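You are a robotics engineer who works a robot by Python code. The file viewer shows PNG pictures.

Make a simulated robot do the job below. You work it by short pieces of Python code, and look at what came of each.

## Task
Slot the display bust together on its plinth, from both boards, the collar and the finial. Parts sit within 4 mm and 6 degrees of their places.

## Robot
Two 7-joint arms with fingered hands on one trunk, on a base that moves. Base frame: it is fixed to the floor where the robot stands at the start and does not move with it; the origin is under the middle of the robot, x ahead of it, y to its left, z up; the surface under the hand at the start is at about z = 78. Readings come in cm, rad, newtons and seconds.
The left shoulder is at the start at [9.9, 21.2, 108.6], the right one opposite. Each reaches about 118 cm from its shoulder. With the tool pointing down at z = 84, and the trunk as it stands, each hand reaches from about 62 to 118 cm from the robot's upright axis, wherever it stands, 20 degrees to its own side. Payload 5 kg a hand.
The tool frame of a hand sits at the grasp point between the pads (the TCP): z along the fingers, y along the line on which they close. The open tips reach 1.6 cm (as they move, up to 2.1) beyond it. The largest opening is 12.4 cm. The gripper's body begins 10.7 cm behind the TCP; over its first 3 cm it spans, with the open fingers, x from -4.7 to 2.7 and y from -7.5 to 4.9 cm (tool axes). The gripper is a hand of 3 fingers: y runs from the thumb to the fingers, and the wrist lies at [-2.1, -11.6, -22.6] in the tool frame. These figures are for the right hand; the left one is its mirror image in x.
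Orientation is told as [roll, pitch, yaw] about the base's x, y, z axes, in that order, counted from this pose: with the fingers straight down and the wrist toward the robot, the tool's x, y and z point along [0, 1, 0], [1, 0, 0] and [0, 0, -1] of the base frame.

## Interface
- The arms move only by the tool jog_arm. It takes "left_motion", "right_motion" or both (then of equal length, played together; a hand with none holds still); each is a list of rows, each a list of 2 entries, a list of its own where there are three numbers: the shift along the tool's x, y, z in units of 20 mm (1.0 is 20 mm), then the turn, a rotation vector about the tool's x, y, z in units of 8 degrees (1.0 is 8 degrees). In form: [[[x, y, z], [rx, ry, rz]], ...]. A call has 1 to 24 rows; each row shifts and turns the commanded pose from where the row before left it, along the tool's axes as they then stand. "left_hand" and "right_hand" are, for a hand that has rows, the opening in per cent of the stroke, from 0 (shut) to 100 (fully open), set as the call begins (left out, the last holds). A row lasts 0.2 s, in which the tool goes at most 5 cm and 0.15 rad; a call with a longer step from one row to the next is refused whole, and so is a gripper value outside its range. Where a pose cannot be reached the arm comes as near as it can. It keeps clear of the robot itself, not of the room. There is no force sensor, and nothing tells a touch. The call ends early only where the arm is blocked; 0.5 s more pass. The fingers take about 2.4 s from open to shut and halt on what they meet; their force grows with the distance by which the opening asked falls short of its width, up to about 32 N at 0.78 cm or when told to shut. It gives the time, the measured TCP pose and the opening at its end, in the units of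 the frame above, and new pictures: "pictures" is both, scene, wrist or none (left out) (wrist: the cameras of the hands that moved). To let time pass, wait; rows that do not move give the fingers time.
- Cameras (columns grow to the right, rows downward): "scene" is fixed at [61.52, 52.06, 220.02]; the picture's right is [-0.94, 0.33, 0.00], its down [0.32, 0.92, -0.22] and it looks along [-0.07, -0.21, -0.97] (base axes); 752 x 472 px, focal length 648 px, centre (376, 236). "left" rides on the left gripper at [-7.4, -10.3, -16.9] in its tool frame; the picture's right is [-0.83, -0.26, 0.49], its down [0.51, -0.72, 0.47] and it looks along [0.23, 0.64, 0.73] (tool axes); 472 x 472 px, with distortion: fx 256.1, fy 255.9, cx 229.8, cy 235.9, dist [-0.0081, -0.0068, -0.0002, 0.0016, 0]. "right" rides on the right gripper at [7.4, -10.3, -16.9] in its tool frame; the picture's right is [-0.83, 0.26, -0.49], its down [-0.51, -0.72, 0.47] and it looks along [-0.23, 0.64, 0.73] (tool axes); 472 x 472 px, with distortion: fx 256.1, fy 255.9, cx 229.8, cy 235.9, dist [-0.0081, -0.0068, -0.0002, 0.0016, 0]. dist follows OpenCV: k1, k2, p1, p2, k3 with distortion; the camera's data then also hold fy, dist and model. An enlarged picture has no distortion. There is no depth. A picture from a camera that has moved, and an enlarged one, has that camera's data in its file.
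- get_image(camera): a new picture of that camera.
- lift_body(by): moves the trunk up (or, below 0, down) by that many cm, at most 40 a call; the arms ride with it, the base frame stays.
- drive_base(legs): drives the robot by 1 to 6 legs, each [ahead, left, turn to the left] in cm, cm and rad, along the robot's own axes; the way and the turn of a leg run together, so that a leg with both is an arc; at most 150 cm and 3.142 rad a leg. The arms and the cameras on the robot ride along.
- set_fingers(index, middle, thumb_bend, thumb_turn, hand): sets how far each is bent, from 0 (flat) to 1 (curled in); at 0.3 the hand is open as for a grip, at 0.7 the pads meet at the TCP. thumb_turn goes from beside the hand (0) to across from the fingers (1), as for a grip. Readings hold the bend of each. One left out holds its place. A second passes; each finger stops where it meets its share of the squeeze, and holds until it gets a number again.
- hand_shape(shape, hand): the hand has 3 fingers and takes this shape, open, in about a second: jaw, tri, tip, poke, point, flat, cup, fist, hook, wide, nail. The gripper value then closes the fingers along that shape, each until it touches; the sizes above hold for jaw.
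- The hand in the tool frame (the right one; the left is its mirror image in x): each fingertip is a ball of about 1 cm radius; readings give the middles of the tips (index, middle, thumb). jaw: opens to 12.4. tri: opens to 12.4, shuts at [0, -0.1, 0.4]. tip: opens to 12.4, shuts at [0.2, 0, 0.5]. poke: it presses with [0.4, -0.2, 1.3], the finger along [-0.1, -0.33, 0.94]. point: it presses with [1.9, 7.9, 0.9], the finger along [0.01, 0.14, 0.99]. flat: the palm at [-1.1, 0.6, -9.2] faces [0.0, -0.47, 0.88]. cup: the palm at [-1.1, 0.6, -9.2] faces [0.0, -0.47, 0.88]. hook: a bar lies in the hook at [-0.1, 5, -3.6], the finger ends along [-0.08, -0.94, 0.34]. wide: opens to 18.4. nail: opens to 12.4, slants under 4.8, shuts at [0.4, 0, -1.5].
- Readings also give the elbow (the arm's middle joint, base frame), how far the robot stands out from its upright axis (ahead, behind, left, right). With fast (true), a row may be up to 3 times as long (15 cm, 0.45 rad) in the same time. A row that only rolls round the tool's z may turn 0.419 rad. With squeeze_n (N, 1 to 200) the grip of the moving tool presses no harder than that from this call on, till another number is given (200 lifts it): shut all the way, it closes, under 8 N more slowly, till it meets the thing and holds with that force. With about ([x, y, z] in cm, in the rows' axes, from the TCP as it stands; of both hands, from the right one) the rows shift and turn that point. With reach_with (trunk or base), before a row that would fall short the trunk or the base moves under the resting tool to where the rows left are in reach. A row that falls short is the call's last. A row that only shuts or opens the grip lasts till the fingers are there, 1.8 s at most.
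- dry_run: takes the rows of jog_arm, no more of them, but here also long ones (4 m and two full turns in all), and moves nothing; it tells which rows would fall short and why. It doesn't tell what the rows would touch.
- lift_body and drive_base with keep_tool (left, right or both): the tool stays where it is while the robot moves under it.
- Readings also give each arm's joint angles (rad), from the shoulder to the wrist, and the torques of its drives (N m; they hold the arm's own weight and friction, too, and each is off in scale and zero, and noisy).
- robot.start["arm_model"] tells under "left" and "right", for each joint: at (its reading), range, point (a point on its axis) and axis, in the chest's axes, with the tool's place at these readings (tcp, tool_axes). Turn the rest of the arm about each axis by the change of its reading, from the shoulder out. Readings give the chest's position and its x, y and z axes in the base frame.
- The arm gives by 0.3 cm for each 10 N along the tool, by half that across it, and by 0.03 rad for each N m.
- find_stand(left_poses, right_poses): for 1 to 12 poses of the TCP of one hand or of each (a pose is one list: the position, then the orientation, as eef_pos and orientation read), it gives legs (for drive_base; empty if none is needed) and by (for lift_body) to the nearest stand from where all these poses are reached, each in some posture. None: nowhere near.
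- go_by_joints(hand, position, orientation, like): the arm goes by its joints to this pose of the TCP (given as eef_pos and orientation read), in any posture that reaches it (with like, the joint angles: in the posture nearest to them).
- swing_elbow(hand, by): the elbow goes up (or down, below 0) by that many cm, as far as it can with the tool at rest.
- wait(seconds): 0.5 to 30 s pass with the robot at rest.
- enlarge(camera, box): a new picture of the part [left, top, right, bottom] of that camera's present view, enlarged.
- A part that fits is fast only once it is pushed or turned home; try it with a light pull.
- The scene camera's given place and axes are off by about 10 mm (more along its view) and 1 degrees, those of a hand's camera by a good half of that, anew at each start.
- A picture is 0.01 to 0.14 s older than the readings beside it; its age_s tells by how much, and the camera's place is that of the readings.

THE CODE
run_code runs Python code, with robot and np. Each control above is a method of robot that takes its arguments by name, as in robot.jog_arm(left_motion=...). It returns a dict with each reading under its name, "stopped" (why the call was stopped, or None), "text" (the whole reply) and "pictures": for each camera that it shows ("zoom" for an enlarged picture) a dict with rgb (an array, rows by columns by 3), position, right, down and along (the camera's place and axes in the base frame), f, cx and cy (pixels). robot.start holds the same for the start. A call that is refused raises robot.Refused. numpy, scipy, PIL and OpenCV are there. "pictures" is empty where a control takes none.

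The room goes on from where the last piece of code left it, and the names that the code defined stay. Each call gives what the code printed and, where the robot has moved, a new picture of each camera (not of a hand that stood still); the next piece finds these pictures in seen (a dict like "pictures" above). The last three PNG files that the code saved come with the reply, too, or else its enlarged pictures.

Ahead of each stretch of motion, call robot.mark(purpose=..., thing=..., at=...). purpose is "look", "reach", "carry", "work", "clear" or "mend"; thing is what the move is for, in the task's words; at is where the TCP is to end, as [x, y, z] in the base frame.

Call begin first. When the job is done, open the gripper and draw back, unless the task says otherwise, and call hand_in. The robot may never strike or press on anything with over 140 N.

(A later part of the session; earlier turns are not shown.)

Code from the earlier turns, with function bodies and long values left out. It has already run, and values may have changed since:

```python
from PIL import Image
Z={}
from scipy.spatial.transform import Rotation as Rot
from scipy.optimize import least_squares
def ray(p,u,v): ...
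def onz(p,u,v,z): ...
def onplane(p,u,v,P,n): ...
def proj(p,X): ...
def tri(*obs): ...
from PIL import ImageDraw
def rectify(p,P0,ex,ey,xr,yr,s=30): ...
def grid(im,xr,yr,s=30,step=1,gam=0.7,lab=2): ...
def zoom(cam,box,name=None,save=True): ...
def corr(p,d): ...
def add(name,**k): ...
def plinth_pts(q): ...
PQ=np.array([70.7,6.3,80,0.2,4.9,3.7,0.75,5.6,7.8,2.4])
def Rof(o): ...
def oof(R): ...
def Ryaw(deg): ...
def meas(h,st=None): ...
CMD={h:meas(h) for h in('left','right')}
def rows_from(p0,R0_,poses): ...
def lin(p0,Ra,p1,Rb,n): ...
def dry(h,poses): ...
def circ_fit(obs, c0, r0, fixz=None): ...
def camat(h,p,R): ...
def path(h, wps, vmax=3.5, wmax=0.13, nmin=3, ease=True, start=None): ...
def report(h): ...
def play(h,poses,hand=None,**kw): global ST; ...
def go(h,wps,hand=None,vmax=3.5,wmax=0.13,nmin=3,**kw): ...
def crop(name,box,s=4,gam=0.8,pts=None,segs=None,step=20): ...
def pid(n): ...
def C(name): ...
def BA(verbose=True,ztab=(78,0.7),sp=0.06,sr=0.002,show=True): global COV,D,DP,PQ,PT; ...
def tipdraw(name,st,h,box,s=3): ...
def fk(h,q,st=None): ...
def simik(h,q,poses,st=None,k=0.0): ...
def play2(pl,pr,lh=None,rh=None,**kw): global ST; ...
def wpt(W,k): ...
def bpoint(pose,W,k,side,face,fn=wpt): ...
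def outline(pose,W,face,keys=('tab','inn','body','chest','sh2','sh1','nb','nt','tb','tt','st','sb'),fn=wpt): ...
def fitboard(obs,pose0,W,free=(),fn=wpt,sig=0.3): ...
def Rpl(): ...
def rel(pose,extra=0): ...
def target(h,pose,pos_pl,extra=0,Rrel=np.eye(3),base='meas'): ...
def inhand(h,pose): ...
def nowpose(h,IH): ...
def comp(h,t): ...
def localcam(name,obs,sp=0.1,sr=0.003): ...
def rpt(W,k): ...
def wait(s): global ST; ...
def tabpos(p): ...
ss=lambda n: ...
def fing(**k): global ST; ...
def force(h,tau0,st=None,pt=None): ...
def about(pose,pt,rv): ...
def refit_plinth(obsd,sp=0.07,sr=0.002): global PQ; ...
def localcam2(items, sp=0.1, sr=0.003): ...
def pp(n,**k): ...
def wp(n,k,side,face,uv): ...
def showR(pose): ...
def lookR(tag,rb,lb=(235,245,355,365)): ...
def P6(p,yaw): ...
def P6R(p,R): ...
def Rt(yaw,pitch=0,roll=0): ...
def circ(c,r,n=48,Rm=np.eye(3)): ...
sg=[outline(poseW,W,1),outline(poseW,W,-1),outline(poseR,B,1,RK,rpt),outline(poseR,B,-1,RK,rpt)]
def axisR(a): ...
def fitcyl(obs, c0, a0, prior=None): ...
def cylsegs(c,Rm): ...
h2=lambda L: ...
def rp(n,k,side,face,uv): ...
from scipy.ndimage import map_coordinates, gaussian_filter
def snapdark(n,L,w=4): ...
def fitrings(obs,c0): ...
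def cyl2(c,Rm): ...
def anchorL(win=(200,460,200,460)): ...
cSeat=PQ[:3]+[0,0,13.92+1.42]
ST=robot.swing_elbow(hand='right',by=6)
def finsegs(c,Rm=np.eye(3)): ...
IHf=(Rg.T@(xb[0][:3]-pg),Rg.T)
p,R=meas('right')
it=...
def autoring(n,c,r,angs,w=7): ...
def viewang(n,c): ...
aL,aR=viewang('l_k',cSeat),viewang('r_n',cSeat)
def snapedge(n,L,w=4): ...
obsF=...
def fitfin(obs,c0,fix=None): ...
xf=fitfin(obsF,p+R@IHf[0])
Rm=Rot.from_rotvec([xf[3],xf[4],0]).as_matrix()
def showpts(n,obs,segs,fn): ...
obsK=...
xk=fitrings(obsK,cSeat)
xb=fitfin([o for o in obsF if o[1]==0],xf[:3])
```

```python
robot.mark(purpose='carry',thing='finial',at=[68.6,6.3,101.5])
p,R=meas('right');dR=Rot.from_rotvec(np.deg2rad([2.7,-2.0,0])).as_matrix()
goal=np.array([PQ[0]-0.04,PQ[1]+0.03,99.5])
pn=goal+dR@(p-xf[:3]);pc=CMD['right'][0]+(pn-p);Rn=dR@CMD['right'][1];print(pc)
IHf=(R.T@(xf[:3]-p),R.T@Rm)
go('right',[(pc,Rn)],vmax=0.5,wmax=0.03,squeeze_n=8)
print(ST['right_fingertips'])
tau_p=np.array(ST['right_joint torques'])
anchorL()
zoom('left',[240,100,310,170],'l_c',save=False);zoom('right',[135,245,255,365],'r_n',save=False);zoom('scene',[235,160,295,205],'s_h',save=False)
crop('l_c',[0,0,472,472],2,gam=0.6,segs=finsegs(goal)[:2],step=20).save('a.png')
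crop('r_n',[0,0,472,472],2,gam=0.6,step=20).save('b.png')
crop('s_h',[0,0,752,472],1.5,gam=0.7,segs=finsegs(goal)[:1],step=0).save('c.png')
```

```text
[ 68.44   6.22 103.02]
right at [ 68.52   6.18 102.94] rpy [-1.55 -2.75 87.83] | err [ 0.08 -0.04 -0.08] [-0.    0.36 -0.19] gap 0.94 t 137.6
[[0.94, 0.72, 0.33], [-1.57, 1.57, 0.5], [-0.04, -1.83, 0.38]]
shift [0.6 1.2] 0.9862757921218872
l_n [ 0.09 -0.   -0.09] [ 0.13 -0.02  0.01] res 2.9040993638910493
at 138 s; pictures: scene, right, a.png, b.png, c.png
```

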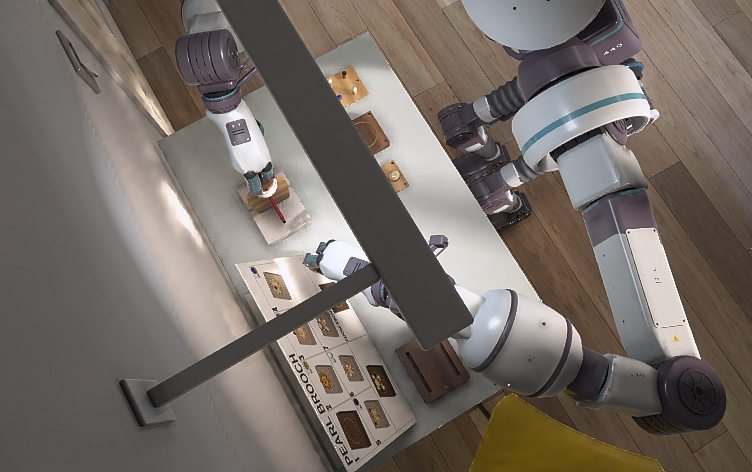

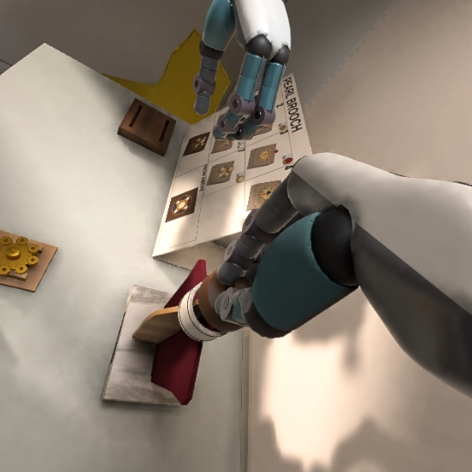

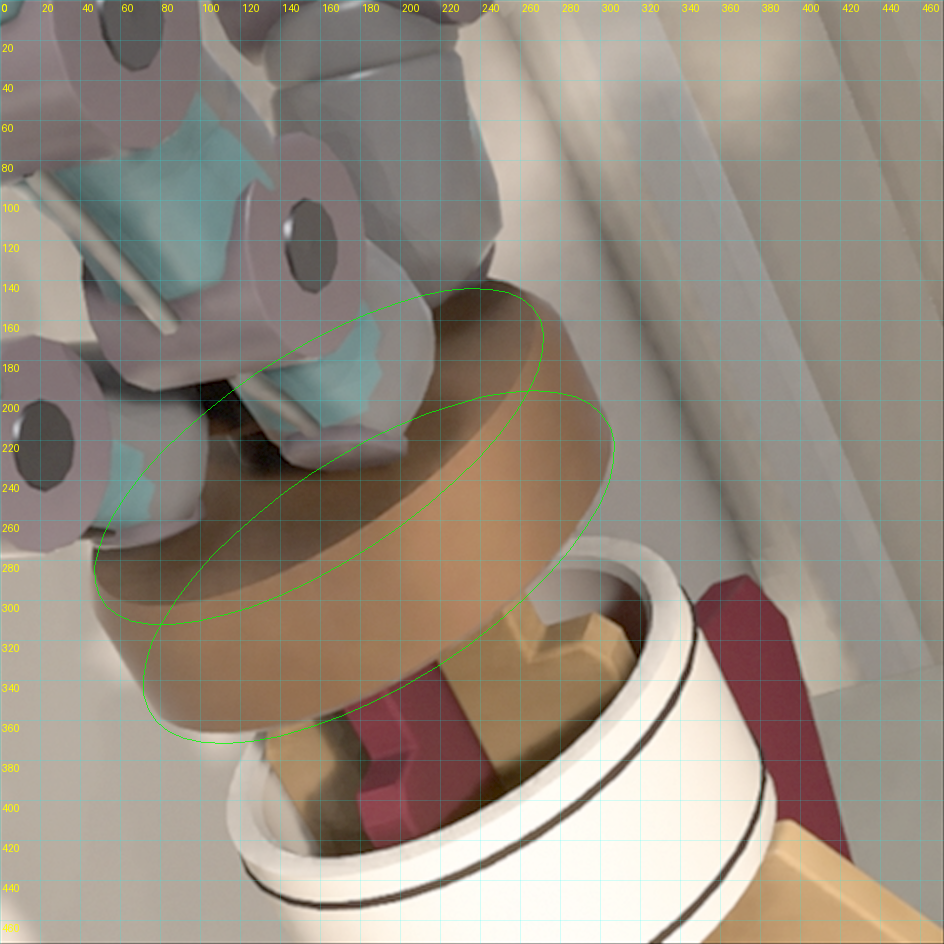

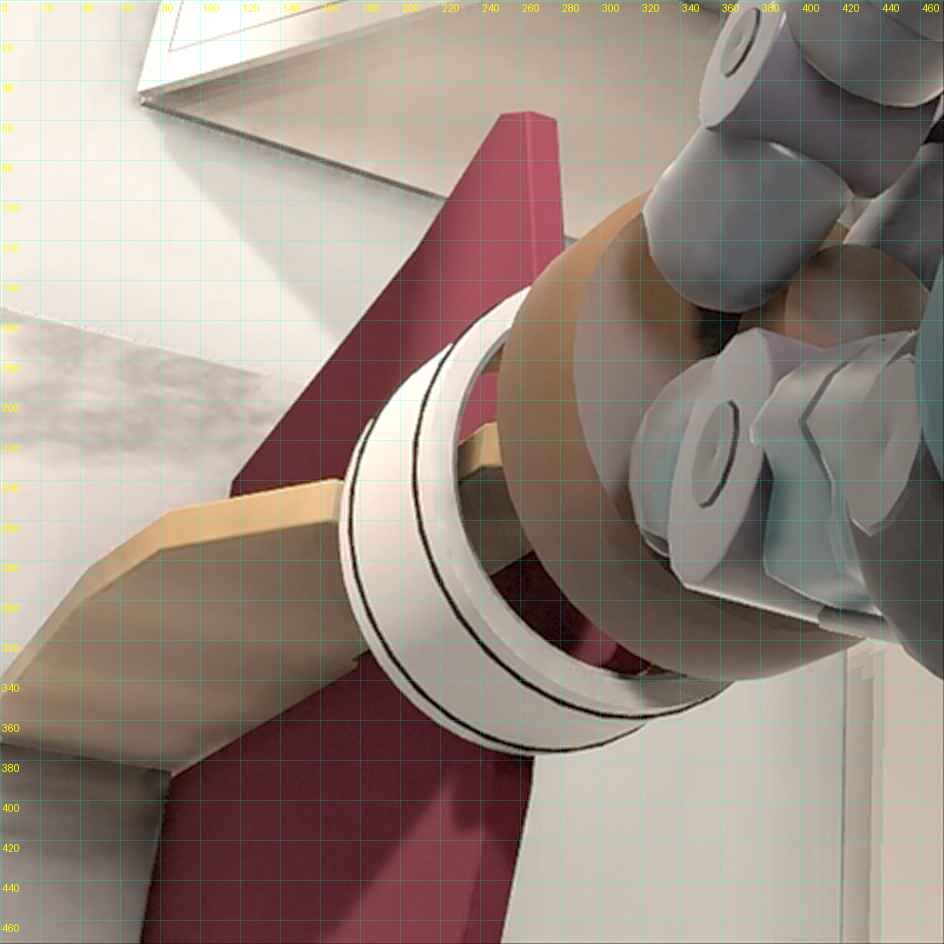

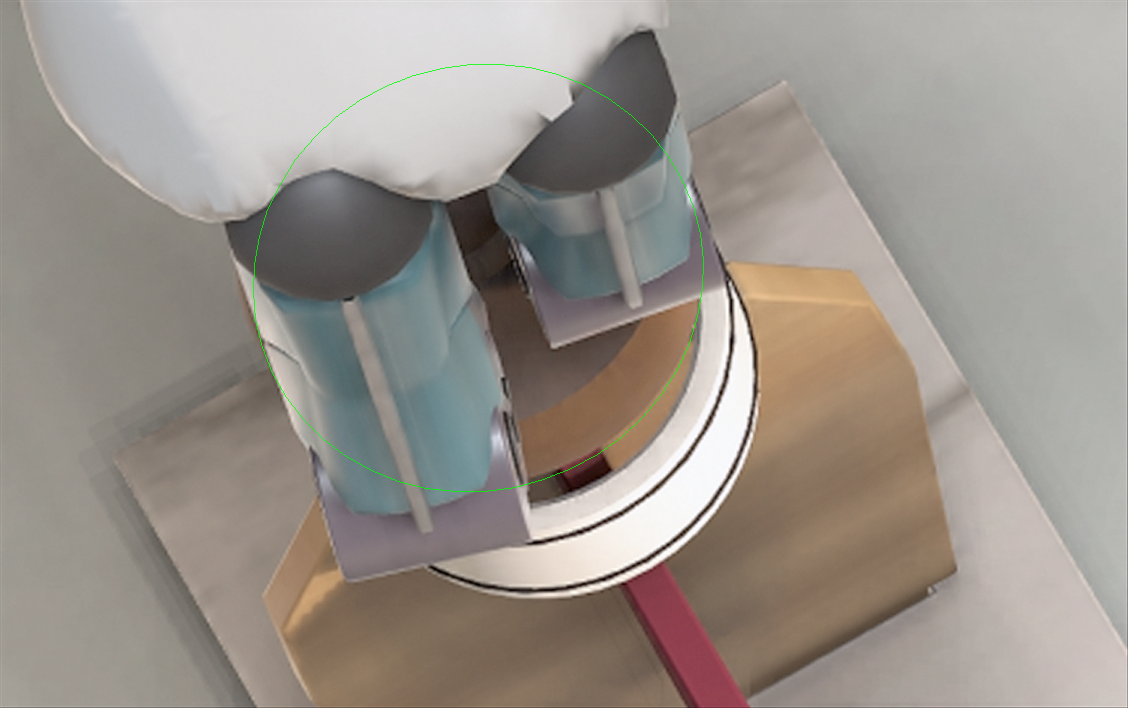

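```python
it=wp('r_n','sh1',-1,-1,(164,260))+wp('r_n','sh1',-1,1,(168,240))+wp('r_n','sh2',-1,-1,(80,275))+wp('r_n','sh2',-1,1,(85,256))+rp('r_n','sh2',1,1,(264,56))+rp('r_n','sh2',1,-1,(278,60))
localcam2(it)
zoom('left',[250,120,320,190],'l_k',save=False)
obsK=[('l_k',2.8,h,autoring('l_k',cSeat+[0,0,h],2.85,aL+np.arange(-70,71,14),4)) for h in (0.99,-0.99)]+[('r_n',2.8,0.99,snapdark('r_n',[(217,185),(209,210),(207,240),(213,272),(228,303),(250,330),(275,349),(300,357),(330,358)],2.5)),
('r_n',2.8,-0.99,snapdark('r_n',[(181,226),(175,255),(178,285),(189,315),(207,343),(232,364),(260,374),(285,375),(305,371)],2.5))]
xk=fitrings(obsK,cSeat);print('collar',xk[:3]-PQ[:3])
obsF=[('l_c',0,snapedge('l_c',[(90,363),(112,367),(145,364),(185,350),(230,323),(262,295),(288,266),(302,240),(307,220)])),
('r_n',0,snapedge('r_n',[(268,140),(254,170),(249,203),(254,245),(272,283),(300,316),(340,336),(370,340),(405,333)])),
('r_n',1,snapedge('r_n',[(310,118),(294,143),(287,178),(292,215),(308,250),(325,272)])),
('l_c',1,snapedge('l_c',[(55,296),(75,302),(110,298),(150,281),(190,254),(230,218),(255,188)]))]
xf=fitfin(obsF,goal);print('finial',xf[:3]-PQ[:3],'rel collar',xf[:3]-xk[:3])
```

```text
r_n [0.   0.   0.15] [-0.1  -0.01  0.08] res 1.8962097040455745
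c [69.36  6.25 96.25] rot [0.23 0.57] r,h [2.78 0.98] rms 1.0139203064463107 sd [0.01 0.01 0.02 0.   0.01 0.01 0.01]
collar [-0.12  0.06 15.37]
c [69.35  6.16 99.56] rot [0.3  1.24] r,r,h [2.79 2.62 1.54] rms 1.286580708129444 sd [0.02 0.02 0.02 0.01 0.01 0.01 0.02 0.03]
finial [-0.12 -0.03 18.68] rel collar [-0.01 -0.09  3.3 ]
at 138 s; pictures: 519_zoom.png
```

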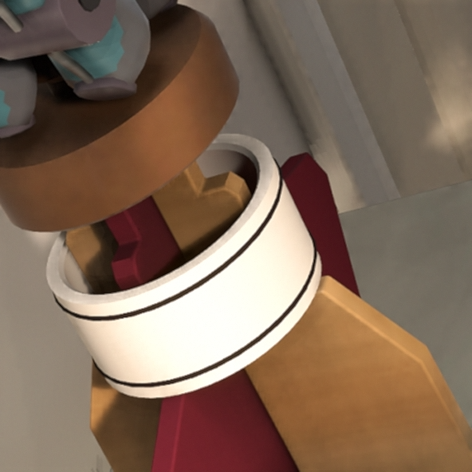

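```python
p0=CMD['right'][0].copy();Rn=CMD['right'][1].copy();d=np.array([0.02,0.08,0])
play('right',[(p0+d*k+[0,0,-z],Rn) for k,z in ((1,0.2),(1,0.5),(1,0.8),(1,1.05))],squeeze_n=8)
print(force('right',tau_p)[0],ST['right_fingertips'])
anchorL();old=Z['r_n']['rgb'].copy()
zoom('left',[240,100,310,170],'l_c',save=False);zoom('right',[135,245,255,365],'r_n',save=False)
crop('l_c',[0,0,472,472],2,gam=0.6,segs=finsegs(np.array([69.39,6.22,98.5]))[:1],step=0).save('a.png')
def diffim(a_,b_,fn):
    im=np.dstack([a_.mean(2),b_.mean(2),b_.mean(2)]);Image.fromarray((255*(im/255)**0.5).astype(np.uint8)).resize((944,944),Image.BICUBIC).save(fn)
diffim(old,Z['r_n']['rgb'],'b.png')
```

```text
right at [ 68.51   6.26 102.07] rpy [-1.55 -2.69 87.83] | err [ 0.05 -0.04  0.1 ] [-0.06  0.36 -0.19] gap 0.89 t 138.7
[ 0.63 -2.47 -0.61] [[0.94, 0.72, 0.33], [-1.57, 1.57, 0.5], [-0.04, -1.83, 0.38]]
shift [-0.4  0.6] 0.9904861450195312
l_n [ 0.1   0.   -0.09] [0.12 0.   0.01] res 2.8606453784550183
at 139 s; pictures: scene, right, a.png, b.png
```

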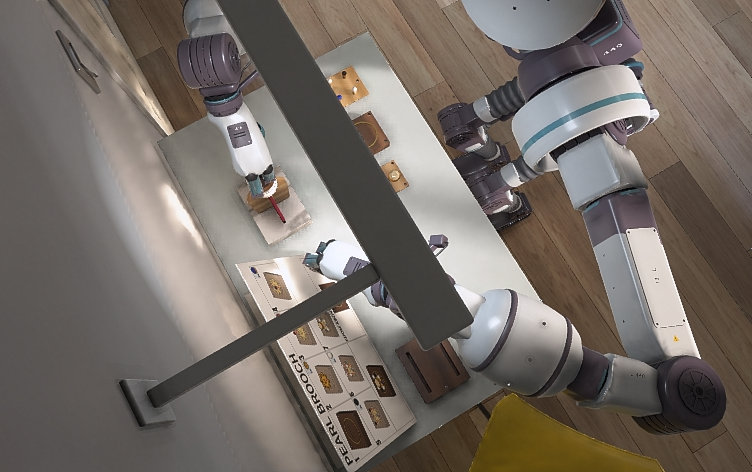

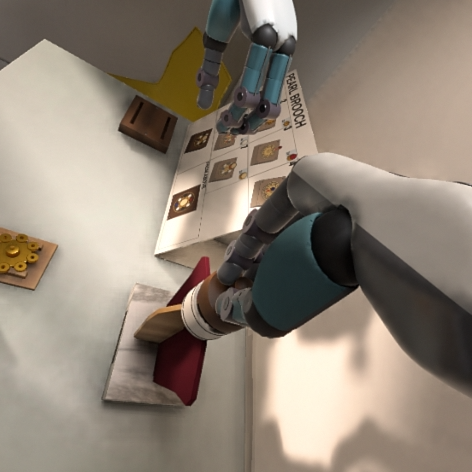

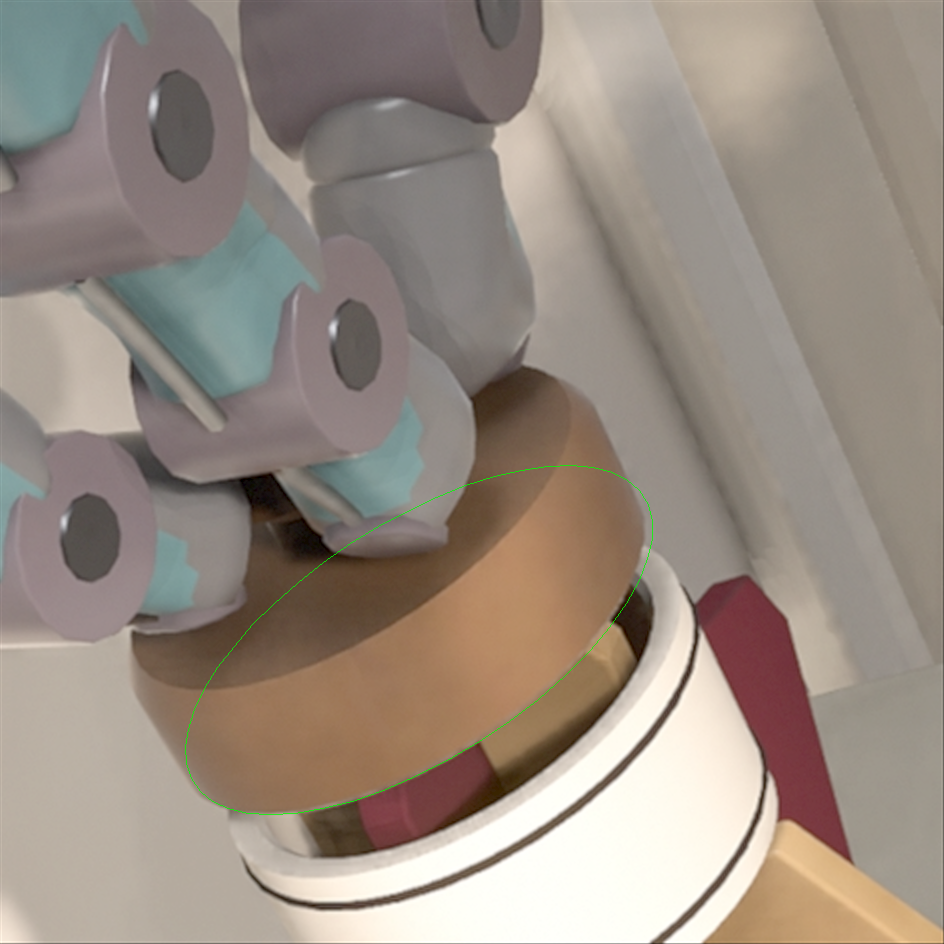

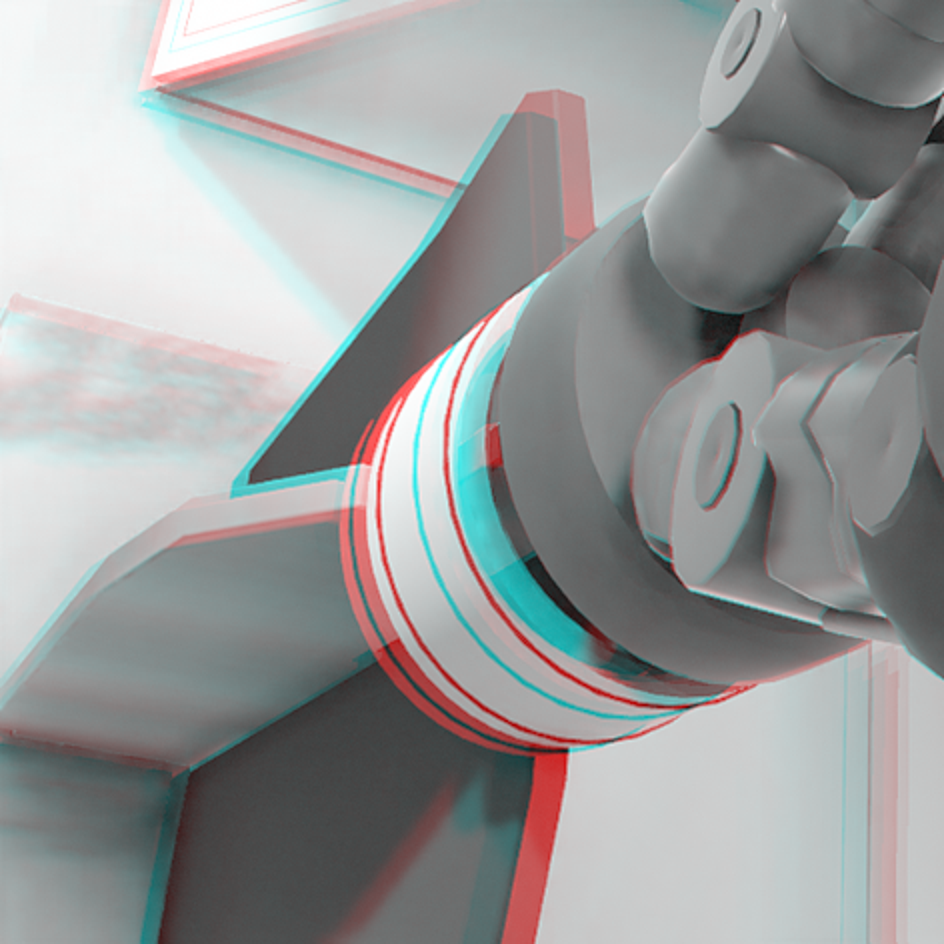

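```python
p0=CMD['right'][0].copy()
play('right',[(p0+[0,0,-z],Rn) for z in (0.25,0.55,0.8,0.95)],squeeze_n=8)
print(force('right',tau_p)[0],ST['right_fingertips'])
anchorL();old=Z['r_n']['rgb'].copy()
zoom('left',[240,100,310,170],'l_c',save=False);zoom('right',[135,245,255,365],'r_n',save=False)
crop('l_c',[0,0,472,472],2,gam=0.6,segs=finsegs(np.array([69.42,6.22,PQ[2]+17.15]))[:1],step=0).save('a.png')
diffim(old,Z['r_n']['rgb'],'b.png')
```

```text
right at [ 68.52   6.18 101.51] rpy [-1.66 -2.75 87.83] | err [ 0.06 -0.12  0.49] [-0.01  0.24 -0.2 ] gap 0.9 t 139.6
[-0.07 -1.98 -9.41] [[0.94, 0.72, 0.33], [-1.57, 1.57, 0.5], [-0.09, -1.81, 0.3]]
shift [-0.6  2.4] 0.988683819770813
l_n [ 0.02 -0.03 -0.01] [ 0.21 -0.16 -0.04] res 2.543722131831089
at 140 s; pictures: scene, right, a.png, b.png
```

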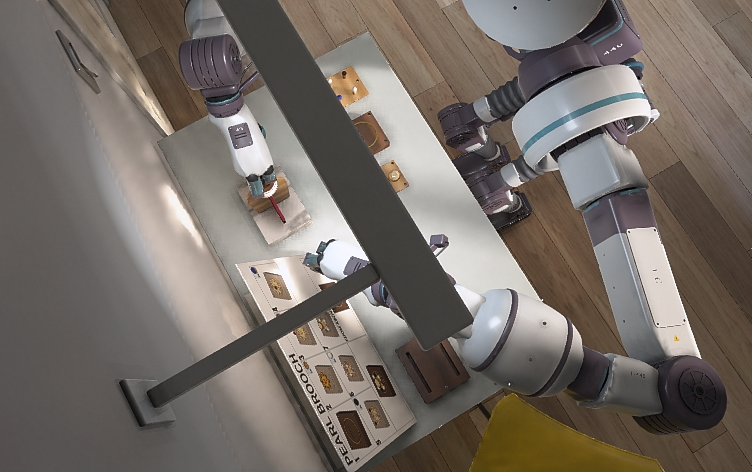

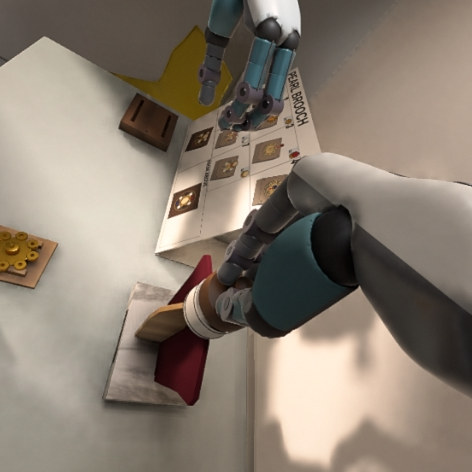

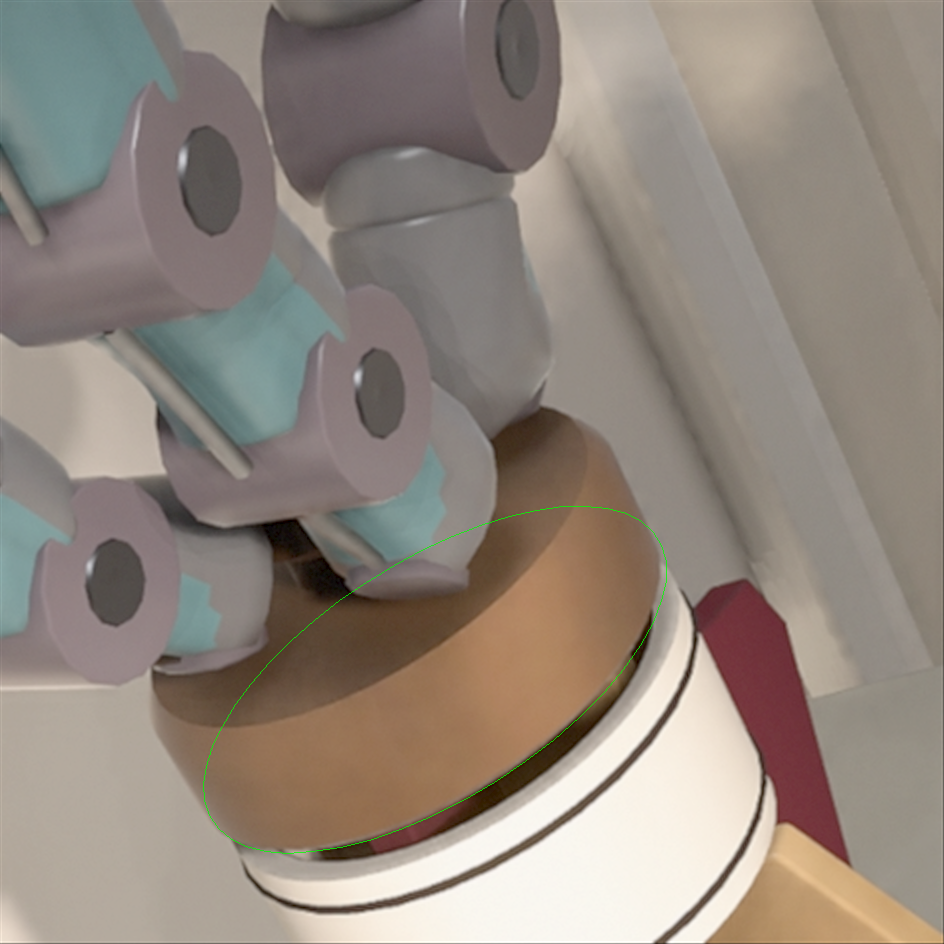

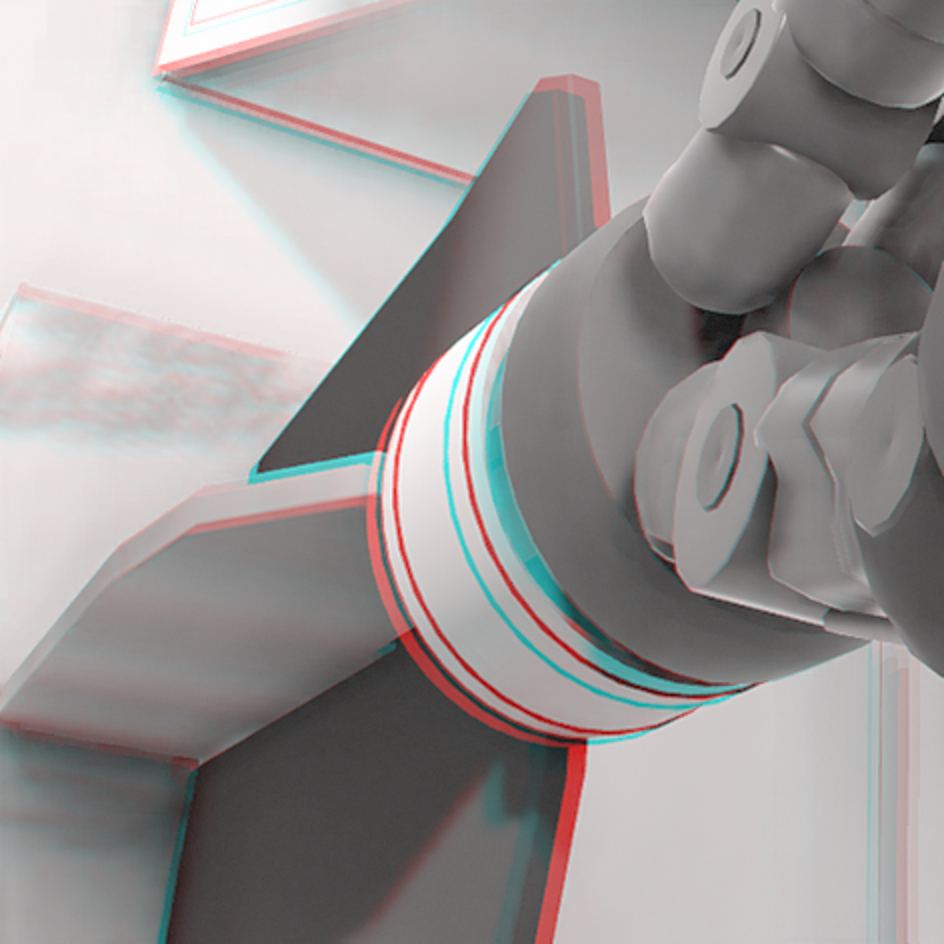

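```python
robot.mark(purpose='clear',thing='finial',at=[66,-8,112])
p0=CMD['right'][0].copy()
play('right',[(p0+[0,0,z],Rn) for z in (0.3,0.4,0.45,0.45,0.5,0.5,0.6,0.8,1.4,2.4,3.2)],hand=55,squeeze_n=8)
print(ST['right_fingertips'])
anchorL()
zoom('left',[240,105,320,185],'l_c',save=False);zoom('right',[135,245,255,365],'r_n',save=False)
crop('l_c',[0,0,472,472],2,gam=0.6,segs=finsegs(np.array([69.42,6.22,PQ[2]+17.15]))[:1],step=20).save('a.png')
crop('r_n',[0,0,472,472],2,gam=0.6,step=20).save('b.png')
```

```text
right at [ 68.48   6.3  104.2 ] rpy [-1.55 -2.75 87.83] | err [ 0.02 -0.   -0.02] [-0.    0.36 -0.19] gap 6.63 t 142.2
[[0.87, 4.24, 0.45], [-1.61, 4.31, 0.5], [-0.05, -4.42, 0.32]]
shift [-0.2 -0.6] 0.9903112649917603
l_n [ 0.09 -0.   -0.12] [ 0.1  -0.01  0.03] res 2.918138953116326
at 142 s; pictures: scene, right, a.png, b.png
```

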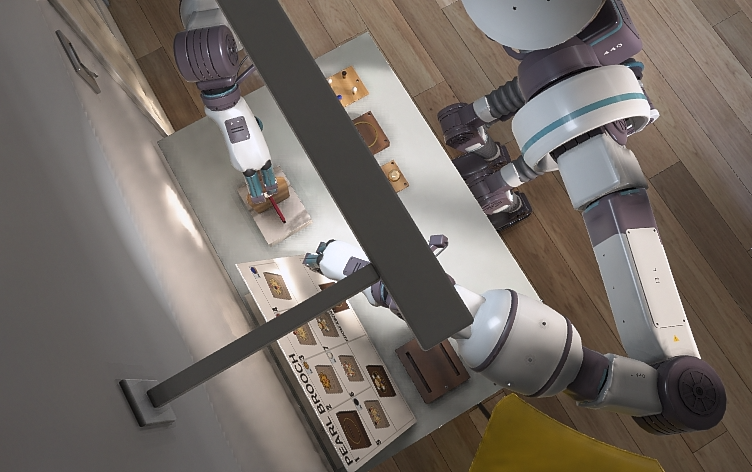

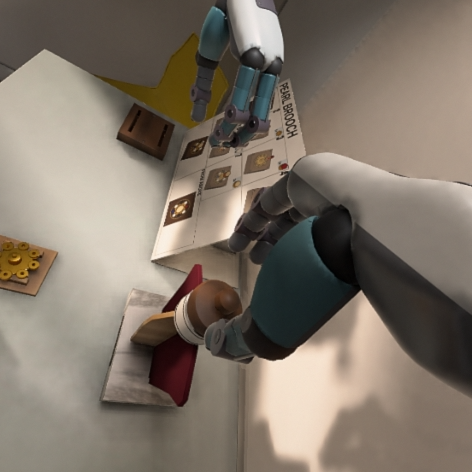

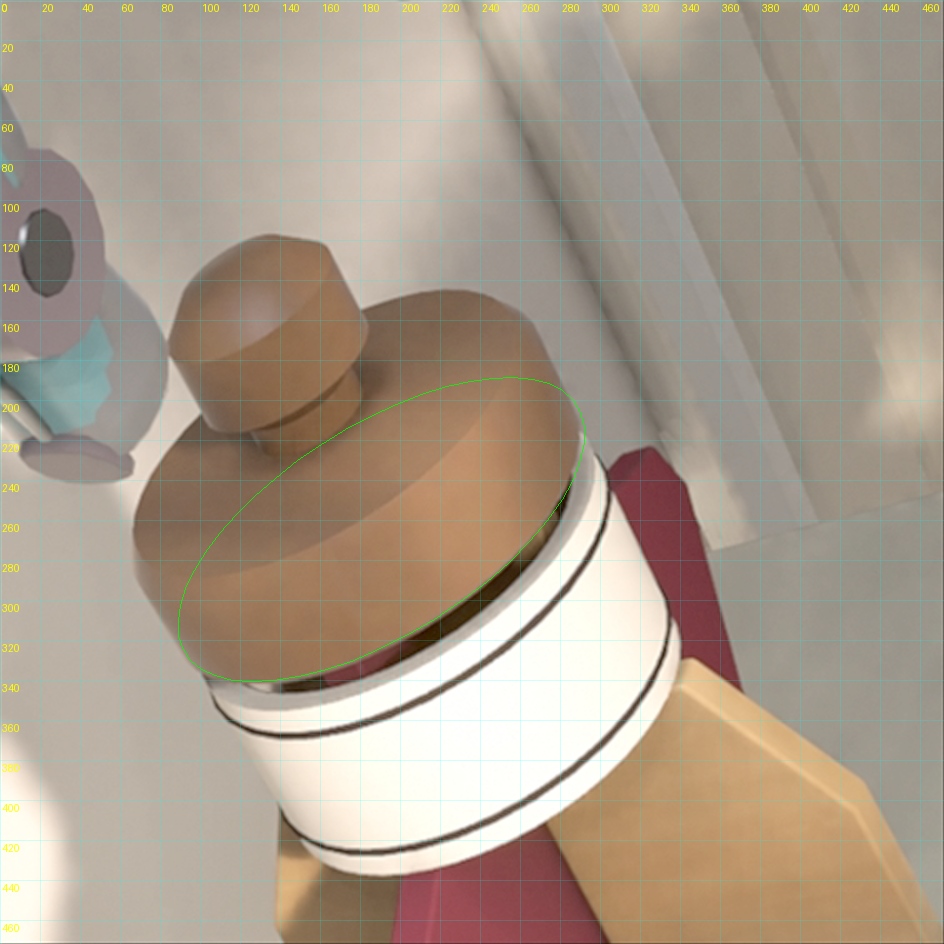

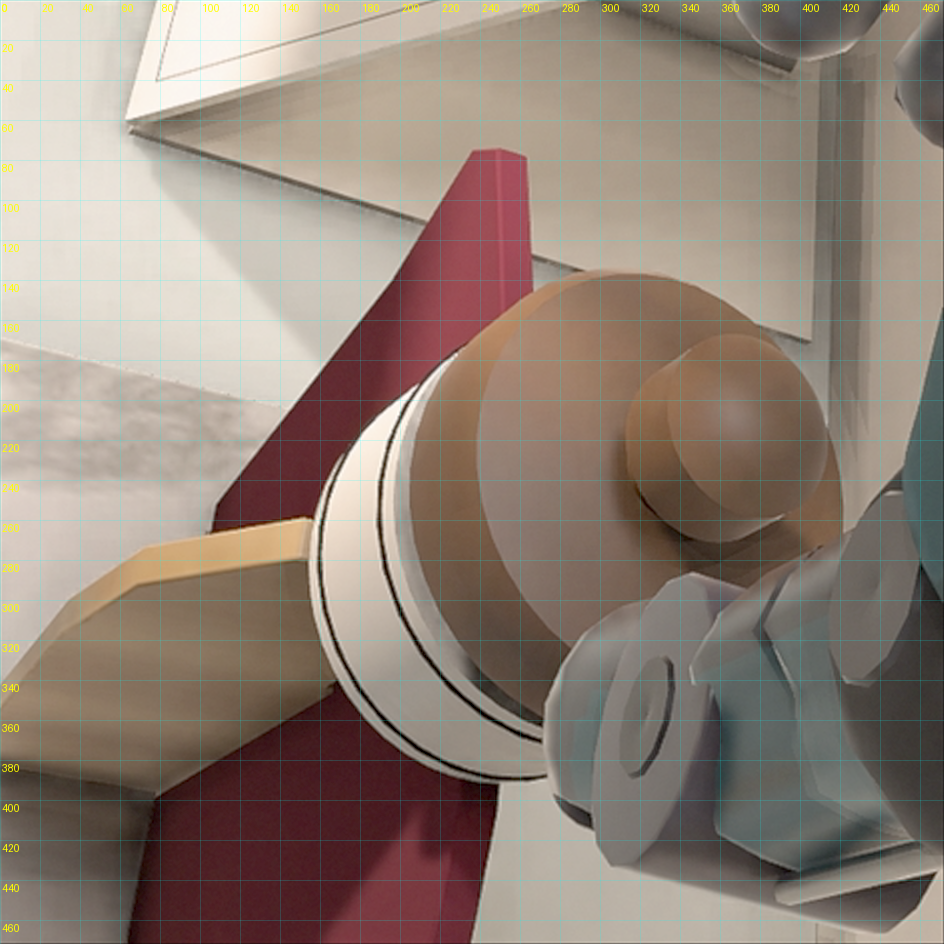

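```python
it=wp('r_n','sh1',-1,-1,(150,278))+wp('r_n','sh1',-1,1,(154,259))+wp('r_n','sh2',-1,-1,(67,292))+wp('r_n','sh2',-1,1,(72,274))+rp('r_n','sh2',1,1,(249,74))+rp('r_n','sh2',1,-1,(263,78))
localcam2(it)
obsK=[('l_c',2.8,h,autoring('l_c',cSeat+[0,0,h],2.83,aL+np.arange(-60,61,12),4)) for h in (0.99,-0.99)]+[('r_n',2.8,0.99,snapdark('r_n',[(200,208),(192,235),(190,262),(196,292),(211,322),(232,349),(255,365),(268,370)],2.5)),
('r_n',2.8,-0.99,snapdark('r_n',[(164,248),(159,277),(163,305),(174,335),(192,361),(215,379),(240,388),(265,388)],2.5))]
xk=fitrings(obsK,cSeat);print('collar',xk[:3]-PQ[:3])
obsF=[('l_c',0,snapedge('l_c',[(112,338),(135,341),(165,336),(200,320),(235,297),(265,268),(283,243)],3)),
('r_n',0,snapedge('r_n',[(215,197),(207,222),(205,250),(212,285),(228,317),(250,344),(266,356)],3)),
('r_n',1,snapedge('r_n',[(258,160),(244,188),(239,220),(244,258),(260,294),(280,319)],3)),
('l_c',1,snapedge('l_c',[(75,281),(95,287),(125,283),(160,268),(195,245),(230,213),(250,185)],3))]
xf=fitfin(obsF,[69.4,6.2,98.05]);print('finial',xf[:3]-PQ[:3],'rel collar',xf[:3]-xk[:3])
zoom('left',[235,115,385,275],'l_all',save=False)
crop('l_all',[0,0,472,472],2,gam=0.8,segs=sg,step=0).save('a.png')
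zoom('left',[280,200,350,270],'l_b',save=False)
crop('l_b',[0,0,472,472],2,gam=0.6,step=0).save('b.png')
zoom('right',[95,280,215,410],'r_b',save=False)
crop('r_b',[0,0,472,472],2,gam=0.55,step=0).save('c.png')
```

```text
r_n [-0.09  0.01  0.2 ] [-0.13  0.01  0.18] res 2.102549371278002
c [69.37  6.28 96.18] rot [0.11 0.41] r,h [2.77 0.99] rms 0.3519140032195482 sd [0.02 0.01 0.03 0.01 0.01 0.02 0.01]
collar [-0.1   0.09 15.31]
c [69.39  6.26 97.99] rot [0.06 1.2 ] r,r,h [2.76 2.61 1.56] rms 1.2040708502190514 sd [0.03 0.03 0.04 0.01 0.01 0.03 0.02 0.03]
finial [-0.08  0.08 17.11] rel collar [ 0.02 -0.02  1.81]
at 142 s; pictures: a.png, b.png, c.png
```

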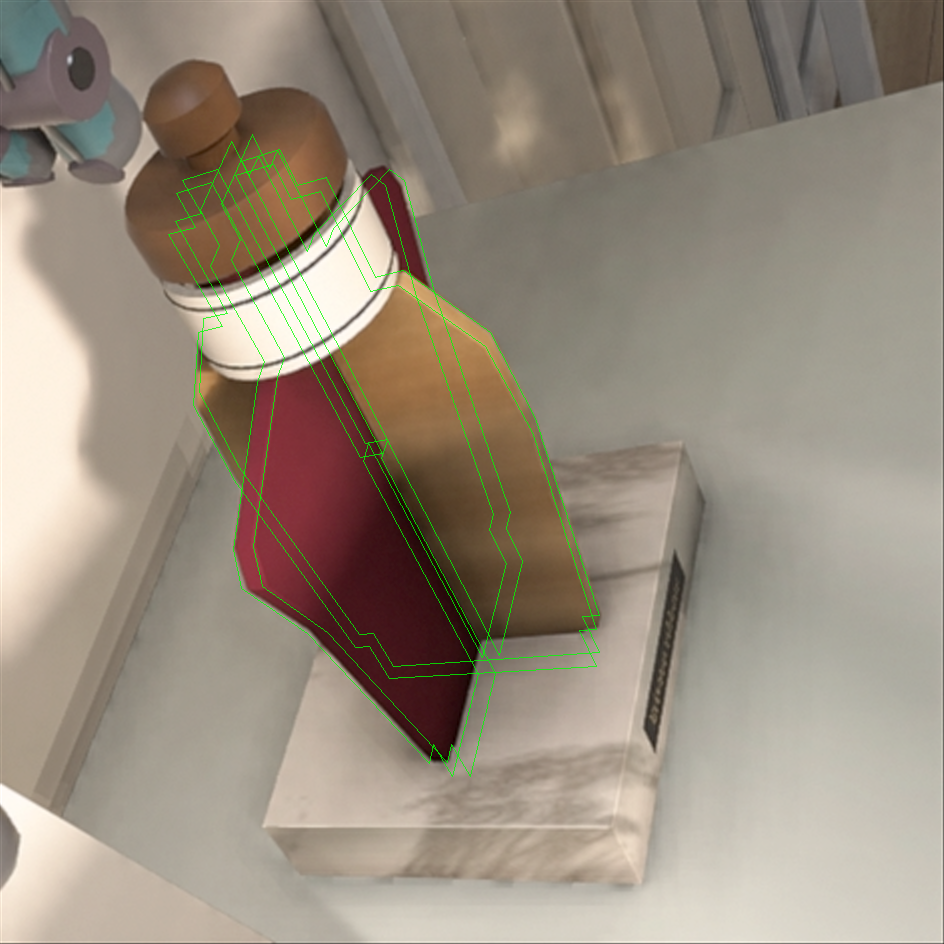

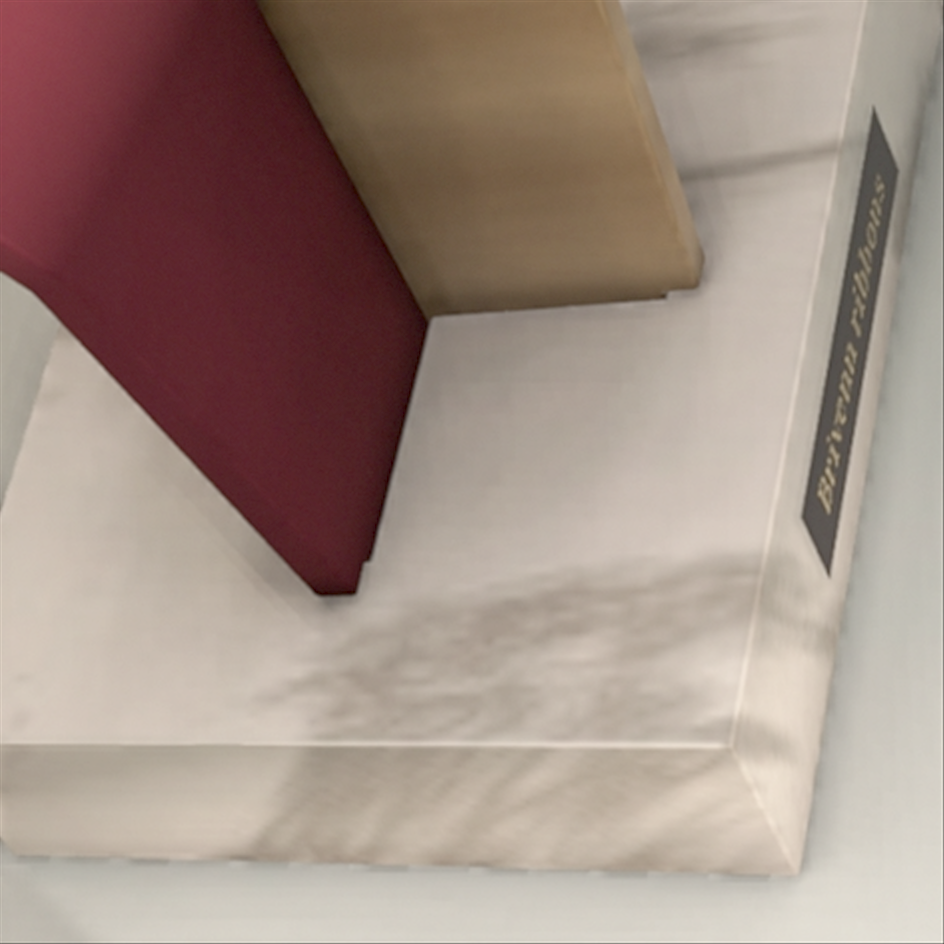

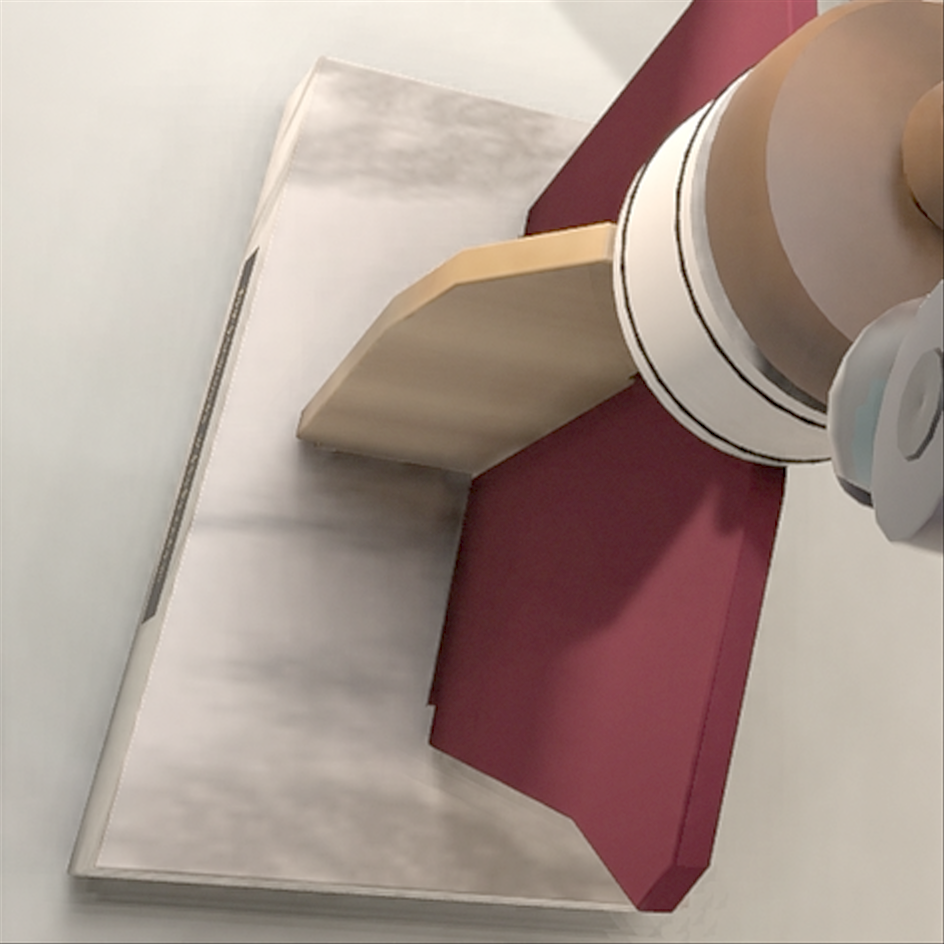

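```python
robot.mark(purpose='clear',thing='display bust',at=[59,-11,110])
p0=CMD['right'][0].copy()
poses=path('right',[(p0+[0,-0.3,4.5],Rn),((59,-11,110),Ryaw(80))],vmax=3.2)
print(dry('right',poses))
play('right',poses,hand=100)
zoom('left',[235,105,395,275],'l_all',save=False)
crop('l_all',[0,0,472,472],2,gam=0.8,step=0).save('a.png')
zoom('scene',[205,140,345,250],'s_all',save=False)
crop('s_all',[0,0,752,472],1.5,gam=0.8,segs=finsegs(xf[:3])[:1]+[np.array([plinth_pts(PQ)[k] for k in list(plinth_pts(PQ))[:4]])],step=0).save('b.png')
s0=robot.start['pictures']['scene']['rgb'];s1=robot.get_image(camera='scene')['pictures']['scene']['rgb']
Image.fromarray(np.r_[s0,s1]).resize((1128,1416),Image.BICUBIC).save('c.png')
```

```text
every row is in reach
right fingertips at the last pose, as now bent (base frame): [[58.9, -6.6, 109.5], [61.4, -7.1, 109.5], [58.3, -15.4, 109.7]]
right at [ 58.97 -10.86 110.  ] rpy [-0.34 -0.11 79.87] | err [-0.03  0.14  0.  ] [ 0.05 -0.36 -0.13] gap 11.7 t 144.6
at 147 s; pictures: scene, right, a.png, b.png, c.png
```

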